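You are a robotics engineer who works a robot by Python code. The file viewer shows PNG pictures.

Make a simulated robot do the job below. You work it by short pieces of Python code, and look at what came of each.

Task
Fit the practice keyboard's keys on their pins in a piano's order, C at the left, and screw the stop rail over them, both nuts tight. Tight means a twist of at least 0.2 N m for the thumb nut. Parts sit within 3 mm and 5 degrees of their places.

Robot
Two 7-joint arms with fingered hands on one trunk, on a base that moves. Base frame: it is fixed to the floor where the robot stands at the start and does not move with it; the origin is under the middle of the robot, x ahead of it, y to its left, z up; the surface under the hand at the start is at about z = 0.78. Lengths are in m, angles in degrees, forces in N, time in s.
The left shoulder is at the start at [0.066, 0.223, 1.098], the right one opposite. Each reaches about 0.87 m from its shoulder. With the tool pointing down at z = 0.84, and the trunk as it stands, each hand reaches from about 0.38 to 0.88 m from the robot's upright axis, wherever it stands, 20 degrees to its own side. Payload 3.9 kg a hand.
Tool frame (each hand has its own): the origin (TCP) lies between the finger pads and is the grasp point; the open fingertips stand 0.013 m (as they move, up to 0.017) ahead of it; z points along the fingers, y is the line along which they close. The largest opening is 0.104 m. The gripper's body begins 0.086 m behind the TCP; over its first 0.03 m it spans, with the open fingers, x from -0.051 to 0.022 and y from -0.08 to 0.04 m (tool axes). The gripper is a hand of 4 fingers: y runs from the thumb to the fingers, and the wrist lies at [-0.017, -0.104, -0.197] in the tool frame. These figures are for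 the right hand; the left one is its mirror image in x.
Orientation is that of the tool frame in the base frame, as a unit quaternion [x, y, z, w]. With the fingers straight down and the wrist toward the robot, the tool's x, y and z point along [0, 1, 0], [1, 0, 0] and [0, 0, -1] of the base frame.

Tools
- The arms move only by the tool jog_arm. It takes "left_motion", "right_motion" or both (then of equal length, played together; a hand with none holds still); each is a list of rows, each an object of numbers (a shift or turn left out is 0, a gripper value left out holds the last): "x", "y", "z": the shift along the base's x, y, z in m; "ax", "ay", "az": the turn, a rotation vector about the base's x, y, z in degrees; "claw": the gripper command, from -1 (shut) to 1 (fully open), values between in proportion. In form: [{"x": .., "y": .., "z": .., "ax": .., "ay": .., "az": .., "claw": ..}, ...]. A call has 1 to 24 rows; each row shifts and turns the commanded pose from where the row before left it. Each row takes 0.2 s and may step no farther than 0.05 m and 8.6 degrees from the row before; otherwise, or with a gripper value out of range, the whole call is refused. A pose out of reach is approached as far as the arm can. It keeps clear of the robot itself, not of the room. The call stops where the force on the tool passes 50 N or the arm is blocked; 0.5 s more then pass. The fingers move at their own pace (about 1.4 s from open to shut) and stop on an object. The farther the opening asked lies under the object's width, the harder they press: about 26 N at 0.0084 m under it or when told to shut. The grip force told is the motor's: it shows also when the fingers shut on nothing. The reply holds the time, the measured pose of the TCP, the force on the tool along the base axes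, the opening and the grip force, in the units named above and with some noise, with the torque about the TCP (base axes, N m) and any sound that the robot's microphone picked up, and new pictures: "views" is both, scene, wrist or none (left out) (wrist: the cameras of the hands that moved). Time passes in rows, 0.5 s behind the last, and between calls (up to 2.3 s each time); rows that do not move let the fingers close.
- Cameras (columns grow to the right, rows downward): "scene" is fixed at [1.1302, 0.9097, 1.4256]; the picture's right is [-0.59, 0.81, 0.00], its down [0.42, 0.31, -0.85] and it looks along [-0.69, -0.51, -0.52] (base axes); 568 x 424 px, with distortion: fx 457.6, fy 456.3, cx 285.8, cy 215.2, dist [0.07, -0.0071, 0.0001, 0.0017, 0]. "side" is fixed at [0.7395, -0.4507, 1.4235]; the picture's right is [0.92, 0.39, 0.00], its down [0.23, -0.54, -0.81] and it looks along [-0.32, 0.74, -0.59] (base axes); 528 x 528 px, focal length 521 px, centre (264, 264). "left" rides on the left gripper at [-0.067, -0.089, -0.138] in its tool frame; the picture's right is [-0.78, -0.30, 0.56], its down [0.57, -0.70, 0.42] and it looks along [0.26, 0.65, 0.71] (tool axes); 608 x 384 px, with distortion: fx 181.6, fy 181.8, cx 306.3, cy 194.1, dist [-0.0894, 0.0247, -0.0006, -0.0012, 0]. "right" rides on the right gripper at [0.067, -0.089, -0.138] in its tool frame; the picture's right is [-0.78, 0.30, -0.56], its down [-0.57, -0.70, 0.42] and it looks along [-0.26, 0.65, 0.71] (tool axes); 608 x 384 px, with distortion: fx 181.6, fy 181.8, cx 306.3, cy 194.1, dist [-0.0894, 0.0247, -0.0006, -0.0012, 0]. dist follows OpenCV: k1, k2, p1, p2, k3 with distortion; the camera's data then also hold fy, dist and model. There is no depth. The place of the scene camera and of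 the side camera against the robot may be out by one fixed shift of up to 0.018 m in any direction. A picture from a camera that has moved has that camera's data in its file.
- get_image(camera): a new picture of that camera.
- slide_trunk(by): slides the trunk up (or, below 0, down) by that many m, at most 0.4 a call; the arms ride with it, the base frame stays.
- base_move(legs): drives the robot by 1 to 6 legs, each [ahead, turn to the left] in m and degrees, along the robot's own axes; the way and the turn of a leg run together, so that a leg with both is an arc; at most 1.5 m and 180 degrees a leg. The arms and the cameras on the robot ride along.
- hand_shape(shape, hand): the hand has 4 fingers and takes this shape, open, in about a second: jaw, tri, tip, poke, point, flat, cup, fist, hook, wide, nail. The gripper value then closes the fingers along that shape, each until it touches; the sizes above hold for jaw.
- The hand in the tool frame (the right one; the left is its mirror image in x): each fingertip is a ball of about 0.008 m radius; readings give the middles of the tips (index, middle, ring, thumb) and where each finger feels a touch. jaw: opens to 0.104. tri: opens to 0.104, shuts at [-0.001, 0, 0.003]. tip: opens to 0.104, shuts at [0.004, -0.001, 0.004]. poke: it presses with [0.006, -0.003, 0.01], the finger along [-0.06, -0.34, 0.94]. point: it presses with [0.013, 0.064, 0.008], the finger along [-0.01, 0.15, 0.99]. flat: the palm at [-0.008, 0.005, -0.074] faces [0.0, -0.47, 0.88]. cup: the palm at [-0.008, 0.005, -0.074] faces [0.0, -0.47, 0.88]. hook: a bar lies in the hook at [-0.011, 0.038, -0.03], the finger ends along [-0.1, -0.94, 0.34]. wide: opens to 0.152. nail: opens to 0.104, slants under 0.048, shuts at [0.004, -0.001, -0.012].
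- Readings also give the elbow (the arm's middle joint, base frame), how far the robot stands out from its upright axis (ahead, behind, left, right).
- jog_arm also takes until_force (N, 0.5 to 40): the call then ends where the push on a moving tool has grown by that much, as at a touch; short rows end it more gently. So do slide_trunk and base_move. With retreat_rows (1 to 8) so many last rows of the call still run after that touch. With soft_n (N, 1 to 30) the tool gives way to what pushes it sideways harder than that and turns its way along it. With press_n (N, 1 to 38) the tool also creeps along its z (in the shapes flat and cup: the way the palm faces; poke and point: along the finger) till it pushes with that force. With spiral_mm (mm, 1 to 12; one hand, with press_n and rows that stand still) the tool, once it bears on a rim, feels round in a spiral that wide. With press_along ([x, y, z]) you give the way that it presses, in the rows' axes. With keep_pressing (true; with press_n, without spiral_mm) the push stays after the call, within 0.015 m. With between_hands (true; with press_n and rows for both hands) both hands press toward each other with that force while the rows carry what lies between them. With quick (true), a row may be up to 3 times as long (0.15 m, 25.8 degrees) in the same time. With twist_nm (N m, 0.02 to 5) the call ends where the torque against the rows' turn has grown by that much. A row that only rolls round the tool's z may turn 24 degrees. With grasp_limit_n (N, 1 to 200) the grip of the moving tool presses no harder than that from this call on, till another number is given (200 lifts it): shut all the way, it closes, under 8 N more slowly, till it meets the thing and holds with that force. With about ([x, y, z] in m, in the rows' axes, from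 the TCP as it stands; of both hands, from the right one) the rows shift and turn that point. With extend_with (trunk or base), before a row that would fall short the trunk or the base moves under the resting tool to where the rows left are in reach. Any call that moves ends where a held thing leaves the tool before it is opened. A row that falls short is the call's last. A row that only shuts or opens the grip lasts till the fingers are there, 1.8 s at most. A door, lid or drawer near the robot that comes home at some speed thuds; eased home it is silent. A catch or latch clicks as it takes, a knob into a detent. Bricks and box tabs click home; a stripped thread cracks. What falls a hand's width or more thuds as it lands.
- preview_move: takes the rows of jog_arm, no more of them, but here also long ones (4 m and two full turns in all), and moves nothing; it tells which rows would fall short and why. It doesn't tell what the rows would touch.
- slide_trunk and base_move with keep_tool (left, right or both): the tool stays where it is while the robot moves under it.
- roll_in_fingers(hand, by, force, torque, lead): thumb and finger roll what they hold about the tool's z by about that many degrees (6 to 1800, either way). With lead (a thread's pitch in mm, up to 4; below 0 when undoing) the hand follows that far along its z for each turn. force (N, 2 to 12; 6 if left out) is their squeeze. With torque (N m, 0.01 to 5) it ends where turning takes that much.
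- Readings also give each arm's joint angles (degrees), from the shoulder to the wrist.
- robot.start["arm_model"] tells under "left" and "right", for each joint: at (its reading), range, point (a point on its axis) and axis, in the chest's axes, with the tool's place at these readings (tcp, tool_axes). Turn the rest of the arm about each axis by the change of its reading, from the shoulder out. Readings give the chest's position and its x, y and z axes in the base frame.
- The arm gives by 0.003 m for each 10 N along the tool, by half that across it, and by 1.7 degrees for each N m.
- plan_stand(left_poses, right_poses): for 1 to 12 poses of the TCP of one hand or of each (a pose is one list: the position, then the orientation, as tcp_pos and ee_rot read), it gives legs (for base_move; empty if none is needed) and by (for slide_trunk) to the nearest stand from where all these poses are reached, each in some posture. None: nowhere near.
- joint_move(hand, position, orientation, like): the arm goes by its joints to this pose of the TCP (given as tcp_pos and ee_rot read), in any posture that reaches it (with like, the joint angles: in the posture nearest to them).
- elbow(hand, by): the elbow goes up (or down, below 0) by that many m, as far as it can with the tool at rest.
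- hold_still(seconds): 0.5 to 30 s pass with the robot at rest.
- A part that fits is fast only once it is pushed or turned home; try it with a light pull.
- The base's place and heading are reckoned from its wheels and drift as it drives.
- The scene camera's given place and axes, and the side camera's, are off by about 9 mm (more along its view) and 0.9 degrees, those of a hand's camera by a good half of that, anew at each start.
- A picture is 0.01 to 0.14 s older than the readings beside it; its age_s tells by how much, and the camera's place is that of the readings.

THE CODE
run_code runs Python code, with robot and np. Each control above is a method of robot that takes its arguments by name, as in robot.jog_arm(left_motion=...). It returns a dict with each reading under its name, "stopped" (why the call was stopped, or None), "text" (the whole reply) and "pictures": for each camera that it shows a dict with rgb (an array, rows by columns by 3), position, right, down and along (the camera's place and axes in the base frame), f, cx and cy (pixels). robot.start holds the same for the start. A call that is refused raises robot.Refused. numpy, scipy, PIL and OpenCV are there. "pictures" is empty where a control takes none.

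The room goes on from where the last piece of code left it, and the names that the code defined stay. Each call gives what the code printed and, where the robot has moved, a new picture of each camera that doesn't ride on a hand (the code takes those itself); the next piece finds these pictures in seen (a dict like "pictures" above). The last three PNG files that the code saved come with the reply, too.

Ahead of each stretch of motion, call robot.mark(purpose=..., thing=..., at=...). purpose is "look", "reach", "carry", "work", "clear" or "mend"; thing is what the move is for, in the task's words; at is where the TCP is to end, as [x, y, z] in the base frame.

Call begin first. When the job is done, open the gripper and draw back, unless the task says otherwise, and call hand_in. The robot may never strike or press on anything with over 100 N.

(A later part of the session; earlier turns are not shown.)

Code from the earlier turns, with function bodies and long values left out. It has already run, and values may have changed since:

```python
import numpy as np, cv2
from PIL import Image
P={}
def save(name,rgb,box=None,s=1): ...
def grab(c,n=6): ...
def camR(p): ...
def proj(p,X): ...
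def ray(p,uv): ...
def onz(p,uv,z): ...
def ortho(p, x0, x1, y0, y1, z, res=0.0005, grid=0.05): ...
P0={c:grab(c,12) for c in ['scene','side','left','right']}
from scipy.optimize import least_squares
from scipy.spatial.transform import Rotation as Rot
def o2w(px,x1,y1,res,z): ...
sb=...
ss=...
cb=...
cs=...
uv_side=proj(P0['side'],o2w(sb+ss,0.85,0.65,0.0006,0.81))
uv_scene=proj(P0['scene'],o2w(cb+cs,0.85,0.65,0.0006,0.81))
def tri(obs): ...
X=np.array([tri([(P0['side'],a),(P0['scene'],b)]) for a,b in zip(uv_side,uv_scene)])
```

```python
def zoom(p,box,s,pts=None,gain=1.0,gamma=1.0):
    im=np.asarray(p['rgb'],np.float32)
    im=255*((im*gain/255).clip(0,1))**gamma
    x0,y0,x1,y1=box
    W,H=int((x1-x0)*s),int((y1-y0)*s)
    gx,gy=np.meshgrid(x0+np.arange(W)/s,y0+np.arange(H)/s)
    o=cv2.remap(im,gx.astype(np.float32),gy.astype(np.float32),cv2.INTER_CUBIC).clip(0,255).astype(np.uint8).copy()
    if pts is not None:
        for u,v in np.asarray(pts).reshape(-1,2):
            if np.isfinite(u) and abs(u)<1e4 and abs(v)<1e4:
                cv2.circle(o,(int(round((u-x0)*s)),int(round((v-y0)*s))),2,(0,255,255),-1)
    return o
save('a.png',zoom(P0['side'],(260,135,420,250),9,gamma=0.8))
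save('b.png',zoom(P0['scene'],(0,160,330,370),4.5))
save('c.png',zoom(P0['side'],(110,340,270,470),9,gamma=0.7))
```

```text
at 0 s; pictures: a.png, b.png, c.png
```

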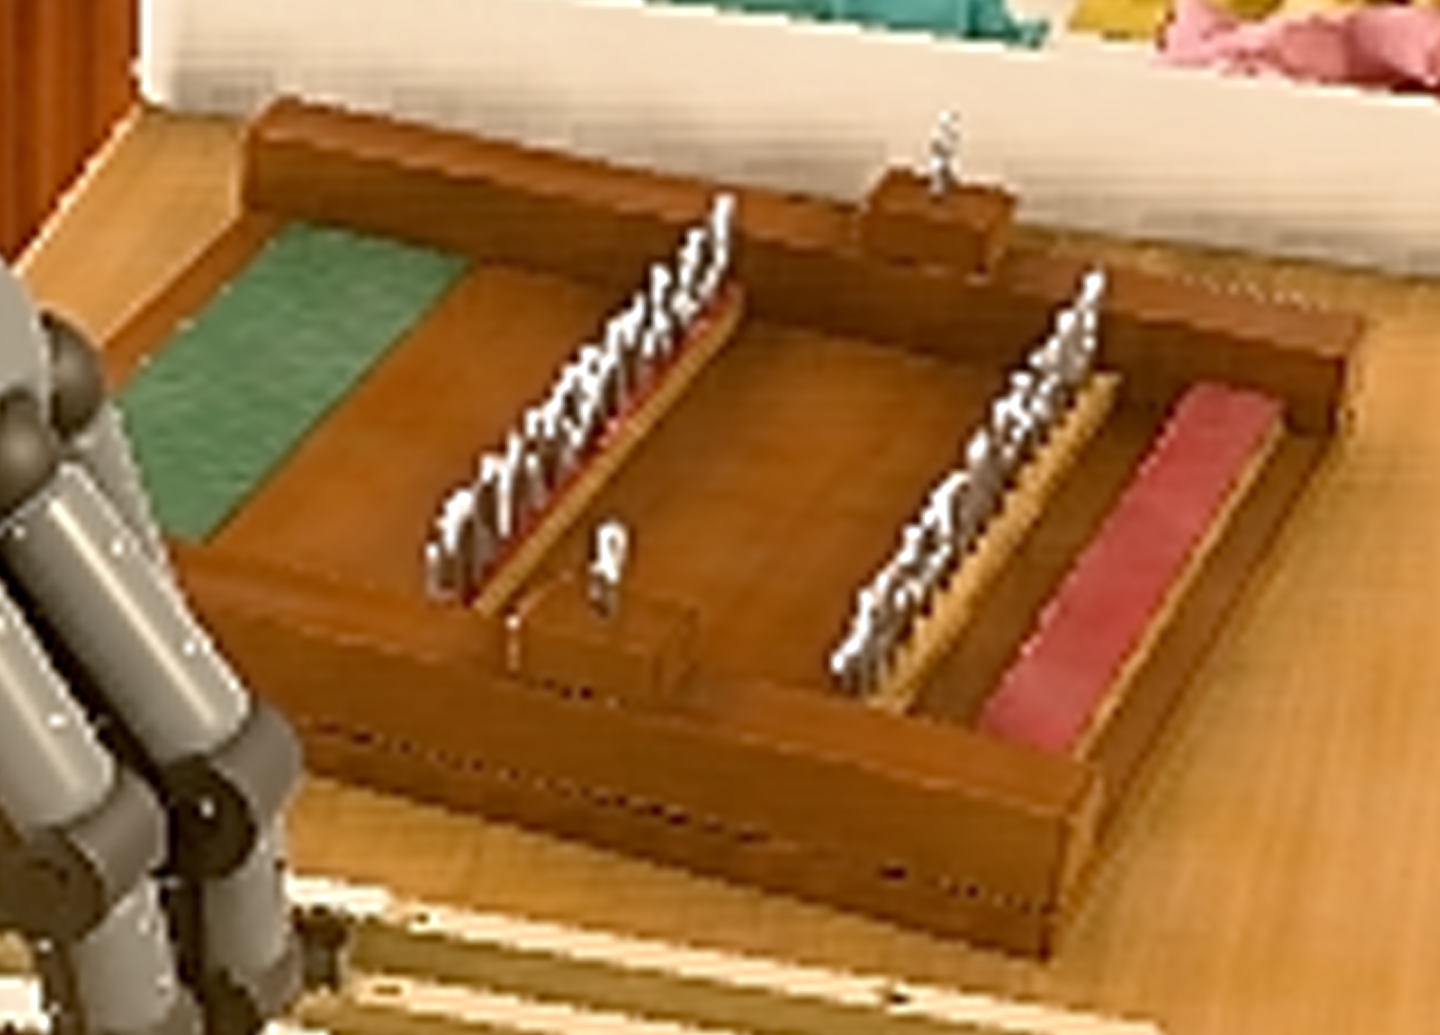

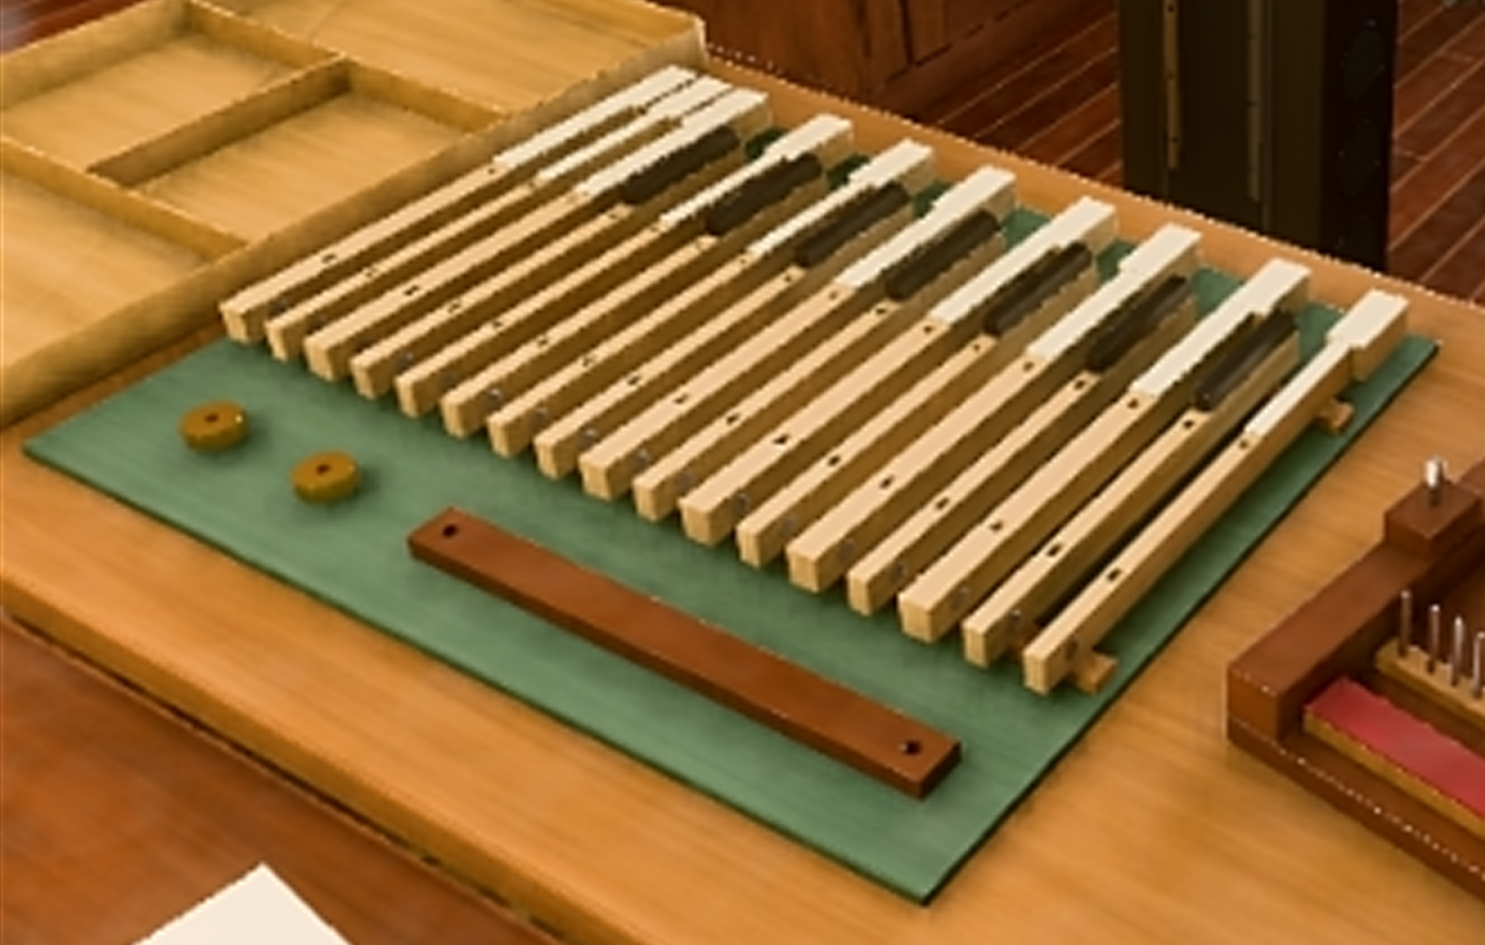

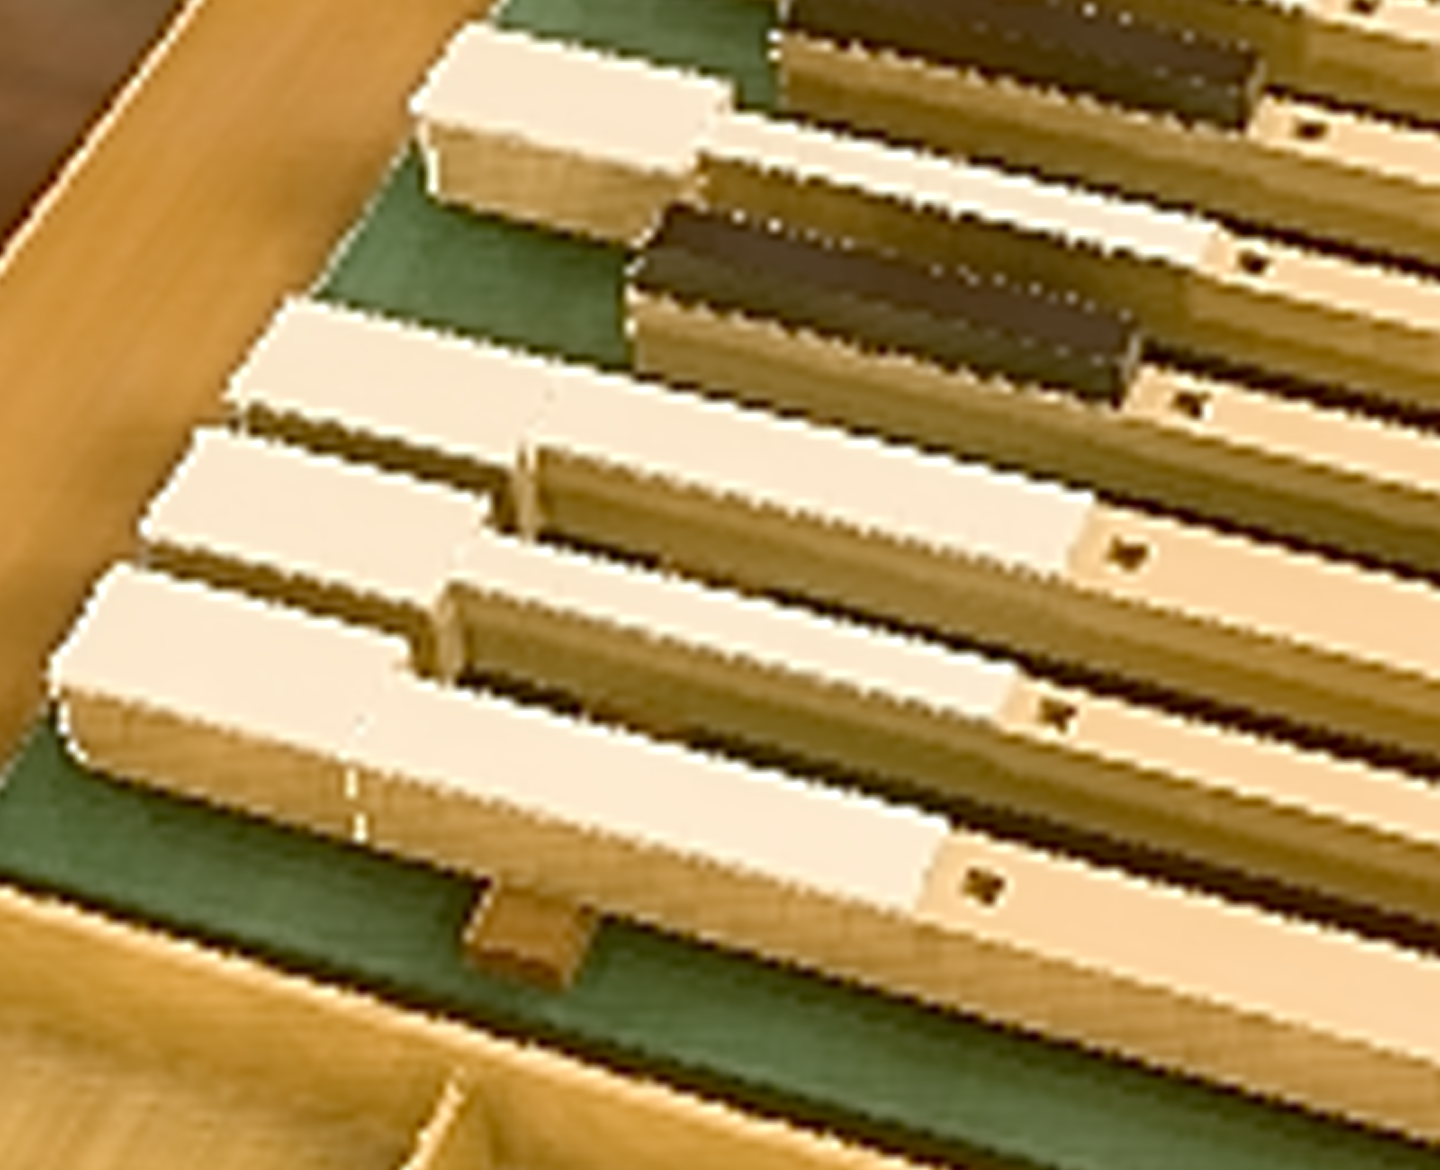

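```python
def blob(p,uv,rad=2.0,dark=True,it=3):
    im=np.asarray(p['rgb'],np.float32)[...,:2].mean(-1)
    uv=np.array(uv,float)
    for i in range(it):
        g=np.arange(-rad*1.5,rad*1.5+1e-6,0.25)
        gx,gy=np.meshgrid(g,g)
        pa=cv2.remap(im,(uv[0]+gx).astype(np.float32),(uv[1]+gy).astype(np.float32),cv2.INTER_CUBIC)
        m=(gx**2+gy**2)<=rad**2
        if not dark: pa=-pa
        lo=pa[m].min(); hi=np.percentile(pa[m],70)
        w=np.clip((lo+0.7*(hi-lo))-pa,0,None)*m
        if w.sum()<=0: break
        uv=uv+np.array([(w*gx).sum(),(w*gy).sum()])/w.sum()
    return uv
rb=[None,None,(267,640),(331,634),(393,629),(456,624),(518,617),(580,611),(643,605),(705,599),(767,593),(829,587),(891,581),(953,575),(1015,569),(1077,563),None]
rs=[(119,437),(182,431),(246,426),(309,420),(371,414),(434,408),(496,401),(559,395),(621,390),(683,384),(746,378),(807,373),(869,367),(931,362),(993,355),(1054,350),(1116,345)]
lb=[(717,565),(769,560),(820,555),(872,550),(924,545),(976,540),(1028,536),(1081,531),(1133,527),(1186,521),(1239,517),(1290,513),(1343,507),(1395,503),(1447,497),None,None]
ls=[(699,386),(752,380),(804,376),(856,372),(908,365),(960,360),(1013,357),(1065,352),(1117,346),(1169,342),(1222,337),(1274,333),(1326,327),(1379,323),(1432,318),(1484,313),None]
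OBS=[] # cam, name, uv
for j in range(34):
    OBS.append(('side',('h',j%17,j//17),blob(P0['side'],uv_side[j],1.8)))
    OBS.append(('scene',('h',j%17,j//17),blob(P0['scene'],uv_scene[j],1.5)))
    q=(rb+rs)[j]
    if q: OBS.append(('right',('h',j%17,j//17),blob(P0['right'],proj(P0['right'],o2w(q,0.80,0.5,0.0005,0.825)),1.5)))
    q=(lb+ls)[j]
    if q: OBS.append(('left',('h',j%17,j//17),blob(P0['left'],proj(P0['left'],o2w(q,0.80,0.85,0.0006,0.825)),1.3)))
def addo(cam,name,px,x1,y1,res,z,r=1.8): OBS.append((cam,name,blob(P0[cam],proj(P0[cam],o2w(px,x1,y1,res,z)),r)))
for n,a,b,c,d in [('railL',(191,222),(381,207),(164,229),(716,223)),('railR',(714,164),(836,162),(672,182),(1139,185)),('nut1',(875,147),(986,151),(831,165),(1276,166)),('nut2',(1031,129),(1122,138),(980,151),(1402,156))]:
    addo('side',n,a,0.80,0.5,0.0005,0.825,2.5); addo('scene',n,b,0.85,0.65,0.0006,0.81,2.0); addo('right',n,c,0.80,0.5,0.0005,0.825,1.6); addo('left',n,d,0.80,0.85,0.0006,0.825,1.4)
sc=lambda X,Y:np.array([250+(X+.5)/5.5-.5,215+(Y+.5)/5.5-.5])
sd=lambda X,Y:np.array([260+X/9,135+Y/9])
lf=lambda X,Y:proj(P0['left'],o2w((X,Y),0.80,0.85,0.0006,0.825))
bt=[(345,424),(380,441),(409,457),(438,474),(474,491),(518,514),(557,536),(587,555),(621,573),(653,589),(682,606),(726,628),(777,655),(820,683),(857,700),(893,718),(939,745)][::-1]
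bb=[(341,503),(377,520),(405,535),(433,552),(470,570),(513,598),(552,620),(581,636),(613,654),(643,671),(675,689),(715,713),(765,740),(808,767),(844,786),(880,806),(924,833)][::-1]
ft=[(523,272),(558,288),(585,299),(613,315),(650,332),(692,352),(727,370),(759,386),(788,397),(819,414),(851,430),(891,447),(937,471),(981,491),(1014,509),(1049,526),(1094,547)][::-1]
for i in range(17):
    OBS+= [('scene',('pt',i,1),sc(*bt[i])),('scene',('pb',i,1),sc(*bb[i])),('scene',('pt',i,0),sc(*ft[i]))]
OBS+=[('scene',('pb',0,0),sc(1081,618)),('scene',('pb',1,0),sc(1038,594)),('scene',('pb',4,0),sc(927,542)),('scene',('pb',5,0),sc(883,519)),('scene',('pb',12,0),sc(642,396)),
 ('side',('pt',0,0),sd(723,197)),('side',('pt',0,1),sd(1095,272)),('side',('pt',16,0),sd(436,545)),('side',('pt',16,1),sd(838,655))]
# frame corners: (u side sign, v front/back, level)
OBS+=[('scene','cRBt',sc(127,512)),('scene','cRBb',sc(127,603)),('scene','cLBt',sc(957,1017)),('scene','cLBb',sc(937,1113)),('scene','cRFt',sc(660,90)),('scene','cLFt',sc(1382,390)),
 ('scene','iRBt',sc(190,549)),('scene','iLBt',sc(862,963)),('scene','iLFt',sc(1303,360)),('scene','iRFt',sc(708,113)),
 ('side','cRBt',sd(1060,822)),('side','cRBb',sd(1047,962)),('side','iRBt',sd(1100,770)),('side','iLBt',sd(1345,358)),('side','cLBt',sd(1365,318)),('side','cLFt',sd(283,97)),('side','iLFt',sd(248,133)),
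 ('scene','stRt',sc(379,260)),('scene','stRb',sc(378,312)),('scene','stLt',sc(1118,622)),('scene','stLb',sc(1106,682)),
 ('side','stRt',sd(610,522)),('side','stRb',sd(603,610)),('side','stLt',sd(949,113)),('side','stLb',sd(938,190)),
 ('left','cRFt',lf(545,898)),('left','cLFt',lf(38,855)),('left','iRBt',lf(525,337)),('left','cRBt',lf(570,339))]
def slotv(Pw,sh):
    # lateral offsets (left positive) of the 17 pins from the frame middle
    w=lambda k:(4.5-k)*Pw; b=lambda k:(4.0-k)*Pw
    return np.array([w(0)+sh,b(0),w(1),b(1),w(2)-sh,w(3)+sh,b(3),w(4),b(4),w(5),b(5),w(6)-sh,w(7)+sh,b(7),w(8),b(8),w(9)-sh])
def loc(o,yaw,u,v,z):
    c,s=np.cos(yaw),np.sin(yaw); return np.array([o[0]+c*u-s*v,o[1]+s*u+c*v,z])
names=dict(mx=0.476,my=0.415,myaw=0.11,mz=0.825,mp=0.032,hs=0.11,fx=0.44,fy=0.66,fyaw=-0.07,Pw=0.0235,sh=0.003,zt0=0.845,zt1=0.845,zb0=0.815,zb1=0.815,
 uF=-0.15,uB=0.17,vo=0.145,vi=0.12,zc=0.83,zT=0.78,us=0.06,vs=0.133,zst=0.87,zsb=0.845)
for n,v in dict(railL=(0.71,0.42,0.8),railR=(0.73,0.15,0.8),nut1=(0.74,0.07,0.8),nut2=(0.75,0,0.8)).items():
    for k,a in zip('xyz',v): names[n+k]=a
def pt(m,n):
    if isinstance(n,tuple):
        if n[0]=='h': return loc((m['mx'],m['my']),m['myaw'],n[2]*m['hs'],-n[1]*m['mp'],m['mz'])
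        z=m[('zt' if n[0]=='pt' else 'zb')+str(n[2])]
        return loc((m['fx'],m['fy']),m['fyaw'],n[2]*m['hs'],slotv(m['Pw'],m['sh'])[n[1]],z)
    if n[0] in 'ci':
        return loc((m['fx'],m['fy']),m['fyaw'],m['u'+n[2]],(1 if n[1]=='L' else -1)*m['vo' if n[0]=='c' else 'vi'],m['zc' if n[3]=='t' else 'zT'])
    if n[:2]=='st': return loc((m['fx'],m['fy']),m['fyaw'],m['us'],(1 if n[2]=='L' else -1)*m['vs'],m['zs'+n[3]])
    return np.array([m[n+k] for k in 'xyz'])
def adj(p,d):
    q=dict(p); R=camR(p)@Rot.from_rotvec(d[3:]).as_matrix().T
    q['position']=p['position']+d[:3]; q['right'],q['down'],q['along']=R; return q
cams=['scene','side','left','right']; K=list(names)
def unpack(x):
    m=dict(zip(K,x)); C={c:adj(P0[c],x[len(K)+6*i:len(K)+6*i+6]) for i,c in enumerate(cams)}; return m,C
def res(x):
    m,C=unpack(x); r=[]
    for c,n,uv in OBS: r+=list((proj(C[c],pt(m,n))-uv)/0.35)
    for i,c in enumerate(cams):
        d=x[len(K)+6*i:len(K)+6*i+6]; s=(0.010,0.011) if i<2 else (0.003,0.006)
        r+=list(d[:3]/s[0])+list(d[3:]/s[1])
    return np.array(r)
S=least_squares(res,np.r_[[names[k] for k in K],np.zeros(24)],loss='soft_l1',x_scale=0.001)
M0,C0=unpack(S.x)
print({k:round(v,4) for k,v in M0.items()}, np.degrees([M0['myaw'],M0['fyaw']]))
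for i,c in enumerate(cams):
    d=S.x[len(K)+6*i:len(K)+6*i+6]; e=np.array([proj(C0[c],pt(M0,n))-uv for cc,n,uv in OBS if cc==c])
    print(c,(d[:3]*1000).round(1),np.degrees(d[3:]).round(2),e.std(0).round(2))
for c,n,uv in OBS:
    e=proj(C0[c],pt(M0,n))-uv
    if np.abs(e).max()>0.8: print(c,n,e.round(2))
```

```text
{'mx': np.float64(0.4706), 'my': np.float64(0.4296), 'myaw': np.float64(0.0992), 'mz': np.float64(0.8127), 'mp': np.float64(0.0322), 'hs': np.float64(0.1108), 'fx': np.float64(0.4319), 'fy': np.float64(0.6813), 'fyaw': np.float64(-0.0664), 'Pw': np.float64(0.0237), 'sh': np.float64(0.0032), 'zt0': np.float64(0.8344), 'zt1': np.float64(0.8354), 'zb0': np.float64(0.8028), 'zb1': np.float64(0.7985), 'uF': np.float64(-0.1566), 'uB': np.float64(0.1807), 'vo': np.float64(0.1499), 'vi': np.float64(0.1222), 'zc': np.float64(0.8194), 'zT': np.float64(0.7784), 'us': np.float64(0.0568), 'vs': np.float64(0.1359), 'zst': np.float64(0.862), 'zsb': np.float64(0.8374), 'railLx': np.float64(0.6979), 'railLy': np.float64(0.4308), 'railLz': np.float64(0.7971), 'railRx': np.float64(0.7246), 'railRy': np.float64(0.1605), 'railRz': np.float64(0.7972), 'nut1x': np.float64(0.7333), 'nut1y': np.float64(0.0751), 'nut1z': np.float64(0.7993), 'nut2x': np.float64(0.7413), 'nut2y': np.float64(-0.0049), 'nut2z': np.float64(0.799)} [ 5.68448208 -3.8019568 ]
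scene [-28.6   1.8  -5.5] [ 0.53 -0.33 -0.3 ] [0.4  0.41]
side [-2.7 -3.3 -6. ] [-0.07 -0.39 -0.61] [0.31 0.68]
left [ 3.6  6.1 -0.6] [0.22 0.15 0.58] [0.98 0.15]
right [-1.3 -4.9  1.7] [-0.53  0.42  0.06] [0.17 0.14]
side ('h', 0, 0) [ 0.2 -2.2]
scene ('h', 10, 0) [0.53 1.21]
scene ('h', 11, 0) [1.1  1.59]
scene ('h', 12, 0) [1.29 1.65]
scene ('h', 15, 0) [0.97 1.9 ]
scene ('h', 12, 1) [0.77 1.44]
side ('h', 15, 1) [-1.03 -0.17]
side ('pt', 16, 0) [-0.39 -2.1 ]
side ('pt', 16, 1) [ 0.84 -3.85]
scene cRFt [-2.2  -0.15]
left cRFt [-6.07  0.72]
at 0 s; pictures: none, as the robot has not moved
```

```python
AM=robot.start['arm_model']
def fk(hand,q,pts=False):
    a=AM[hand]; R=np.eye(3); t=np.zeros(3); PP=[]; AX=[]
    for i in range(7):
        ax=np.array(a['axis'][i]); ax/=np.linalg.norm(ax); p=np.array(a['point'][i])
        PP.append(R@p+t); AX.append(R@ax)
        Ri=Rot.from_rotvec(ax*np.radians(q[i]-a['at'][i])).as_matrix()
        t=t+R@(p-Ri@p); R=R@Ri
    T=R@np.array(a['tcp'])+t; RT=R@np.array(a['tool_axes']).T
    return (T,RT,np.array(PP),np.array(AX)) if pts else (T,RT)
def Rdown(yaw):
    # tool y along base heading yaw (deg), z down
    c,s=np.cos(np.radians(yaw)),np.sin(np.radians(yaw)); y=np.array([c,s,0]); z=np.array([0,0,-1.]); return np.array([np.cross(y,z),y,z]).T
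def ik(hand,T,RT,q0,it=60):
    rg=np.array(AM[hand]['range']); mid=rg.mean(1); hw=(rg[:,1]-rg[:,0])/2; q=np.array(q0,float)
    for k in range(it):
        t,R,PP,AX=fk(hand,q,True)
        e=np.r_[T-t,Rot.from_matrix(RT@R.T).as_rotvec()*0.3]
        J=np.vstack([np.cross(AX,t-PP).T,AX.T*0.3])
        Jp=J.T@np.linalg.inv(J@J.T+1e-4*np.eye(6))
        u=(q-mid)/hw; g=-u**5*0.15
        dq=Jp@e+((np.eye(7)-np.linalg.pinv(J)@J)@g if k<it-8 else 0)
        dq=dq/max(1,np.abs(dq).max()/0.3)
        q=np.clip(q+np.degrees(dq),rg[:,0],rg[:,1])
    t,R,PP,AX=fk(hand,q,True)
    return q,np.linalg.norm(T-t)+0.3*np.linalg.norm(Rot.from_matrix(RT@R.T).as_rotvec()),np.minimum(q-rg[:,0],rg[:,1]-q).min(),PP
def tochest(b,T,RT):
    Rb=Rot.from_euler('z',b[2],degrees=True).as_matrix()
    return Rb.T@(np.array(T)-np.array([b[0],b[1],1.098+b[3]])),Rb.T@RT
tg={'k17':([0.555,-0.08,0.81],95.7),'k1':([0.505,0.433,0.81],95.7),'s0':([0.475,0.787,0.835],86.2),'s0h':([0.475,0.787,0.89],86.2),'s16':([0.46,0.57,0.835],86.2),'rail':([0.711,0.295,0.79],5.7),'nut2':([0.741,-0.005,0.795],20),'stL':([0.498,0.813,0.86],50)}
for b in [(-0.04,0.40,5,0),(-0.04,0.35,20,0),(-0.04,0.35,30,0),(-0.03,0.3,35,0),(-0.04,0.35,35,0.08),(-0.04,0.4,30,0.08),(-0.03,0.3,45,0.05)]:
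    print(b)
    for n,(T,y) in tg.items():
        t,R=tochest(b,T,Rdown(y)); q,e,mg,PP=ik('right',t,R,AM['right']['at'])
        print('  ',n,q.round(0),round(e,4),round(mg),PP[3].round(2))
```

```text
(-0.04, 0.4, 5, 0)
   k17 [  58.   57.  -34.   25.   99. -104. -112.] 0.0 11 [ 0.3  -0.42 -0.04]
   k1 [ 55.  45. -55. 100.  91. -64. -35.] 0.0 44 [ 0.32 -0.37 -0.09]
   s0 [ 94. -23. -61.  16.  93. -52. -31.] 0.0326 0 [ 0.29 -0.01 -0.01]
   s0h [ 98. -19. -61.  25.  94. -56. -25.] 0.0 4 [ 0.3  -0.02  0.01]
   s16 [ 65.  31. -65. 101.  74. -57.  -4.] 0.0 43 [ 0.35 -0.29 -0.08]
   rail [ 57.  42. -61.  76.  43. -57.  51.] 0.0 58 [ 0.33 -0.35 -0.09]
   nut2 [ 61.  46. -38.  29.  83. -54. -32.] 0.0 27 [ 0.33 -0.37 -0.05]
   stL [101. -23. -86.   9.  93. -46.  20.] 0.1724 0 [ 0.29 -0.   -0.  ]
(-0.04, 0.35, 20, 0)
   k17 [  8.  79.  -2.  63. 115. -96. -97.] 0.0 19 [ 0.12 -0.51 -0.05]
   k1 [ 44.  60. -48. 111.  88. -59. -26.] 0.0 33 [ 0.26 -0.44 -0.08]
   s0 [ 83.  -1. -68.  45.  81. -51.  -9.] 0.0 22 [ 0.36 -0.12 -0.04]
   s0h [ 87.   2. -65.  49.  82. -55.  -6.] 0.0 25 [ 0.36 -0.12 -0.01]
   s16 [ 58.  44. -61. 108.  68. -57.   6.] 0.0 36 [ 0.32 -0.36 -0.08]
   rail [ 45.  60. -54.  90.  40. -60.  62.] 0.0 54 [ 0.26 -0.44 -0.08]
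   nut2 [ 27.  73. -26.  67.  83. -49. -10.] 0.0 65 [ 0.18 -0.49 -0.07]
   stL [ 91.  -9. -80.  35.  68. -51.  40.] 0.0 14 [ 0.34 -0.07 -0.02]
(-0.04, 0.35, 30, 0)
   k17 [-20.  77.  25.  65. 114. -97. -99.] 0.0 18 [ 0.04 -0.51 -0.05]
   k1 [ 29.  74. -36. 119.  90. -55. -25.] 0.0 25 [ 0.18 -0.49 -0.06]
   s0 [ 73.  19. -65.  68.  70. -53.   4.] 0.0 42 [ 0.37 -0.22 -0.06]
   s0h [ 77.  21. -62.  70.  72. -58.   5.] 0.0 44 [ 0.38 -0.23 -0.04]
   s16 [ 48.  58. -54. 118.  66. -56.  10.] 0.0 26 [ 0.27 -0.43 -0.08]
   rail [ 30.  75. -44.  99.  42. -58.  66.] 0.0 45 [ 0.19 -0.49 -0.06]
   nut2 [  0.  75.   2.  71.  81. -51. -11.] 0.0 64 [ 0.1  -0.5  -0.08]
   stL [ 79.  13. -71.  61.  51. -60.  51.] 0.0 36 [ 0.37 -0.18 -0.04]
(-0.03, 0.3, 35, 0)
   k17 [-34.  67.  42.  80. 109. -97. -90.] 0.0 18 [-0.02 -0.49 -0.07]
   k1 [ 29.  75. -38. 121.  85. -52. -17.] 0.0 23 [ 0.18 -0.49 -0.06]
   s0 [ 74.  17. -64.  60.  70. -52.   5.] 0.0 40 [ 0.37 -0.21 -0.06]
   s0h [ 78.  19. -62.  63.  72. -57.   6.] 0.0 42 [ 0.38 -0.22 -0.03]
   s16 [ 49.  57. -55. 116.  63. -56.  16.] 0.0 28 [ 0.28 -0.42 -0.08]
   rail [ 27.  77. -43. 103.  40. -60.  73.] 0.0 41 [ 0.17 -0.49 -0.06]
   nut2 [-14.  70.  17.  83.  72. -53.  -2.] 0.0 52 [ 0.05 -0.5  -0.09]
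   stL [ 81.   9. -71.  51.  52. -59.  50.] 0.0 32 [ 0.37 -0.16 -0.04]
(-0.04, 0.35, 35, 0.08)
   k17 [ -20.   69.   25.   56.  107.  -95. -108.] 0.0 20 [ 0.03 -0.5  -0.09]
   k1 [ 23.  78. -45. 117.  88. -41. -28.] 0.0 27 [ 0.16 -0.5  -0.06]
   s0 [ 64.  23. -67.  69.  65. -46.   6.] 0.0 46 [ 0.36 -0.26 -0.1 ]
   s0h [ 67.  26. -64.  74.  66. -52.   8.] 0.0 49 [ 0.36 -0.27 -0.08]
   s16 [ 40.  62. -59. 116.  58. -46.  12.] 0.0 28 [ 0.24 -0.45 -0.1 ]
   rail [ 20.  74. -45.  94.  34. -48.  73.] 0.0 50 [ 0.16 -0.49 -0.08]
   nut2 [ -6.  70.   3.  64.  85. -43. -18.] 0.0 60 [ 0.08 -0.5  -0.1 ]
   stL [ 69.  17. -71.  63.  42. -56.  55.] 0.0 40 [ 0.36 -0.22 -0.09]
(-0.04, 0.4, 30, 0.08)
   k17 [   8.   72.    6.   31.  101. -101. -120.] 0.0 14 [ 0.12 -0.5  -0.08]
   k1 [ 22.  77. -42. 116.  92. -44. -36.] 0.0 28 [ 0.16 -0.49 -0.06]
   s0 [ 63.  25. -68.  76.  64. -47.   6.] 0.0 48 [ 0.35 -0.27 -0.1 ]
   s0h [ 66.  28. -65.  81.  66. -52.   8.] 0.0 51 [ 0.36 -0.28 -0.08]
   s16 [ 39.  63. -58. 119.  61. -46.   6.] 0.0 25 [ 0.23 -0.45 -0.09]
   rail [ 22.  73. -46.  92.  36. -46.  67.] 0.0 52 [ 0.16 -0.49 -0.09]
   nut2 [ 10.  67.  -3.  50.  87. -48. -31.] 0.0 48 [ 0.14 -0.49 -0.1 ]
   stL [ 67.  19. -72.  72.  40. -58.  55.] 0.0 42 [ 0.36 -0.23 -0.1 ]
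(-0.03, 0.3, 45, 0.05)
   k17 [-40.  55.  51.  75. 102. -98. -98.] 0.0 17 [-0.07 -0.46 -0.1 ]
   k1 [ 11.  89. -34. 124.  87. -35. -18.] 0.0 20 [ 0.12 -0.51 -0.01]
   s0 [ 63.  32. -63.  73.  63. -49.  12.] 0.0 55 [ 0.35 -0.3  -0.09]
   s0h [ 66.  34. -60.  77.  65. -55.  13.] 0.0 57 [ 0.35 -0.31 -0.07]
   s16 [ 34.  69. -51. 121.  56. -48.  20.] 0.0 23 [ 0.21 -0.47 -0.08]
   rail [  4.  86. -34. 104.  35. -49.  84.] 0.0 40 [ 0.1  -0.51 -0.03]
   nut2 [-24.  55.  34.  80.  66. -55. -12.] 0.0 42 [-0.   -0.47 -0.14]
   stL [ 68.  25. -68.  67.  42. -61.  57.] 0.0 48 [ 0.36 -0.26 -0.08]
at 0 s; pictures: none, as the robot has not moved
```

```python
poses=[list(T)+list(Rot.from_matrix(Rdown(y)).as_quat()) for n,(T,y) in tg.items()]
try:
    r=robot.plan_stand(right_poses=[[float(v) for v in p] for p in poses]); print(r['text'])
except Exception as e: print(e)
save('a.png',zoom(P0['scene'],(0,0,568,424),2.6,gamma=0.7))
save('b.png',zoom(P0['side'],(0,0,528,528),2.4,gamma=0.7))
save('c.png',ortho(C0['left'],-0.4,0.8,-0.6,1.0,0.15,0.002,0.1))
```

```text
legs: [[0.0, -90.0], [-0.15, 0.0], [0.0, 180.0]]
by: -0.1
at 0 s; pictures: scene, side, a.png, b.png, c.png
```

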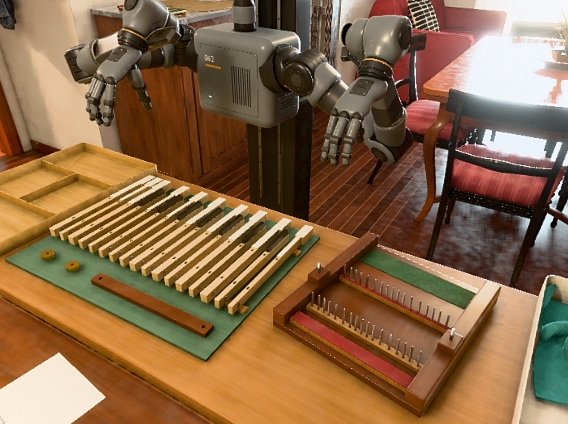

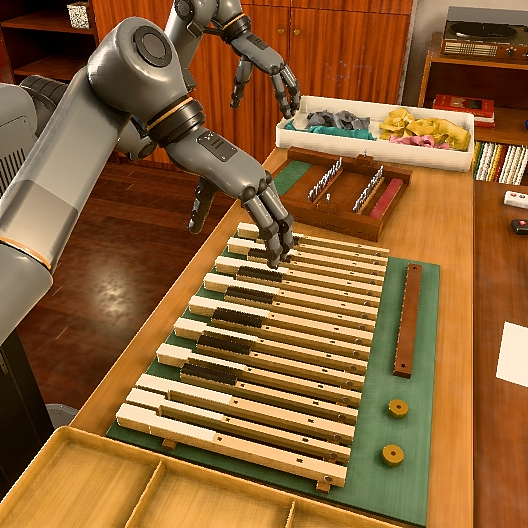

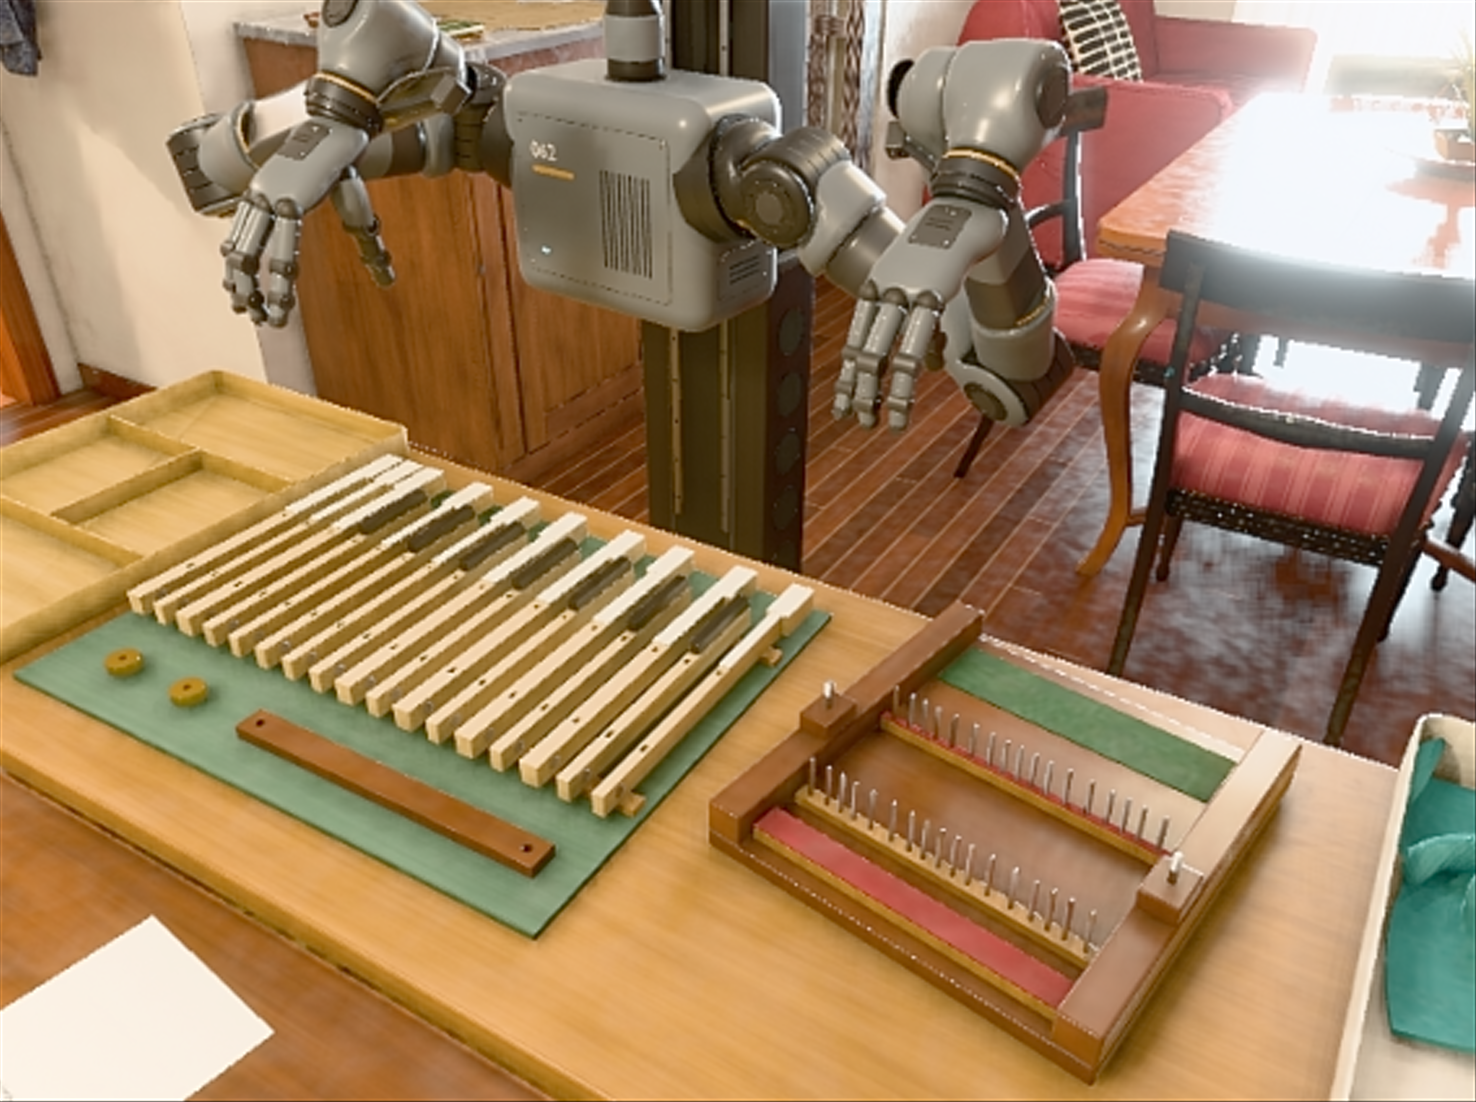

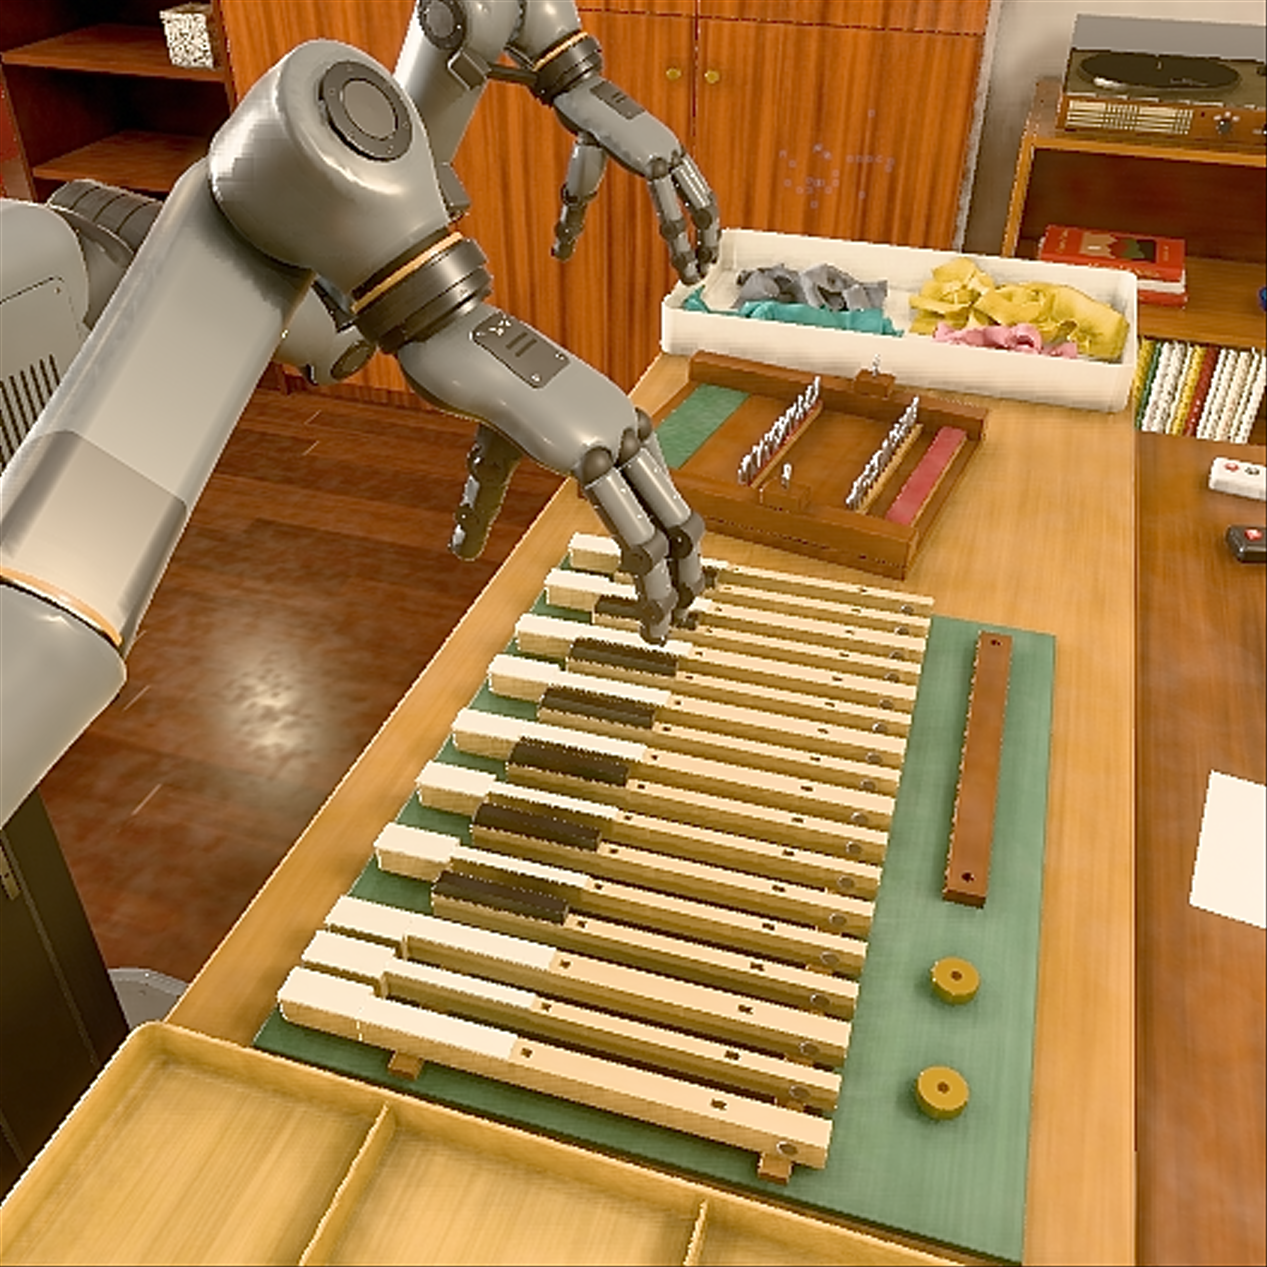

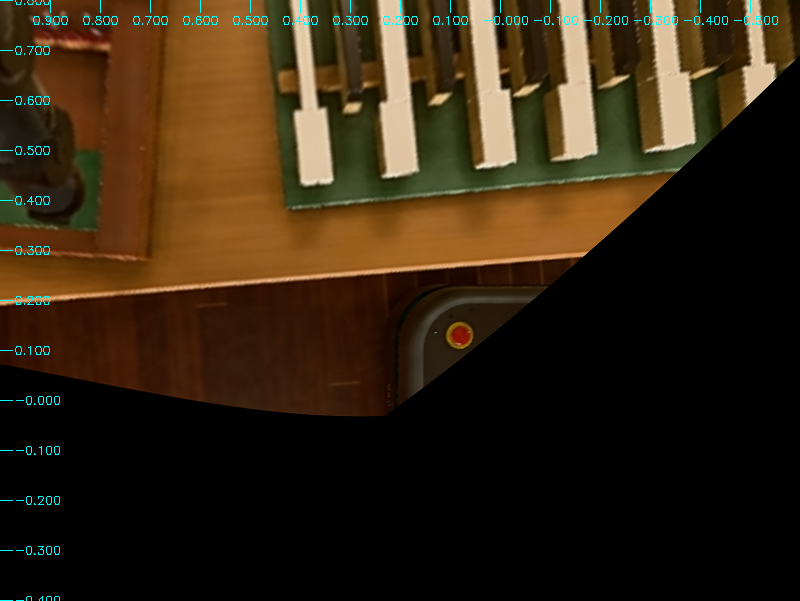

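```python
robot.mark(purpose='reach',thing='keys on the mat (stand where mat and frame are both in reach)',at=[0.337,0.65,1.066])
r=robot.base_move(legs=[[0,97],[0.317,0],[0,-59]])
print(r['text'])
last=r
P1={c:grab(c,10) for c in ['right','left']}
save('a.png',P1['right']['rgb'],s=2.5)
save('b.png',P1['left']['rgb'],s=2.5)
```

```text
clock: 6.0
left_tcp_pos: [0.0518, 0.6034, 1.0475]
left_ee_rot: [0.507, 0.862, 0.0, 0.0]
left_ft_force: [0.3, -0.6, 0.0]
left_ft_torque: [0.0, 0.01, -0.02]
left_finger_gap: 0.1036
left_gripper_force: 0.0
left_shape: jaw
left_fingertips: [[-0.0117, 0.0588, 0.0032], [0.0109, 0.06, 0.0039], [0.0355, 0.0602, -0.0001], [0.0, -0.0605, 0.0005]]
left_joint angles: [-10.6, 54.8, 61.3, 131.0, 79.4, -110.8, 8.1]
left_elbow: [-0.1981, 0.4323, 0.9509]
right_tcp_pos: [0.4245, 0.2745, 1.0666]
right_ee_rot: [0.507, 0.862, 0.0, 0.001]
right_ft_force: [0.5, 0.4, -0.3]
right_ft_torque: [0.04, 0.01, 0.02]
right_finger_gap: 0.1037
right_gripper_force: 0.0
right_shape: jaw
right_fingertips: [[0.0114, 0.0588, 0.0031], [-0.0109, 0.0603, 0.0034], [-0.0348, 0.0584, -0.0002], [-0.0002, -0.0601, 0.0008]]
right_joint angles: [78.3, 34.7, -48.1, 119.2, 56.0, -112.6, 83.4]
right_elbow: [0.4667, -0.0757, 1.0961]
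trunk travel left (down, up): [-0.55, 0.39]
robot x, y, heading: [0.0032, 0.0017, 29.1]
stands out: [0.581, 0.238, 0.557, 0.359]
chest position: [0.0007, 0.0005, 1.0976]
chest axes: [[0.8736, 0.4867, -0.0001], [-0.4867, 0.8736, -0.0002], [0.0, 0.0002, 1.0]]
stops so far: 1
stopped in leg 1: the robot was blocked (the scanner: something stands in the base's way); the commanded pose is now the measured one
at 6 s; pictures: scene, side, a.png, b.png
```

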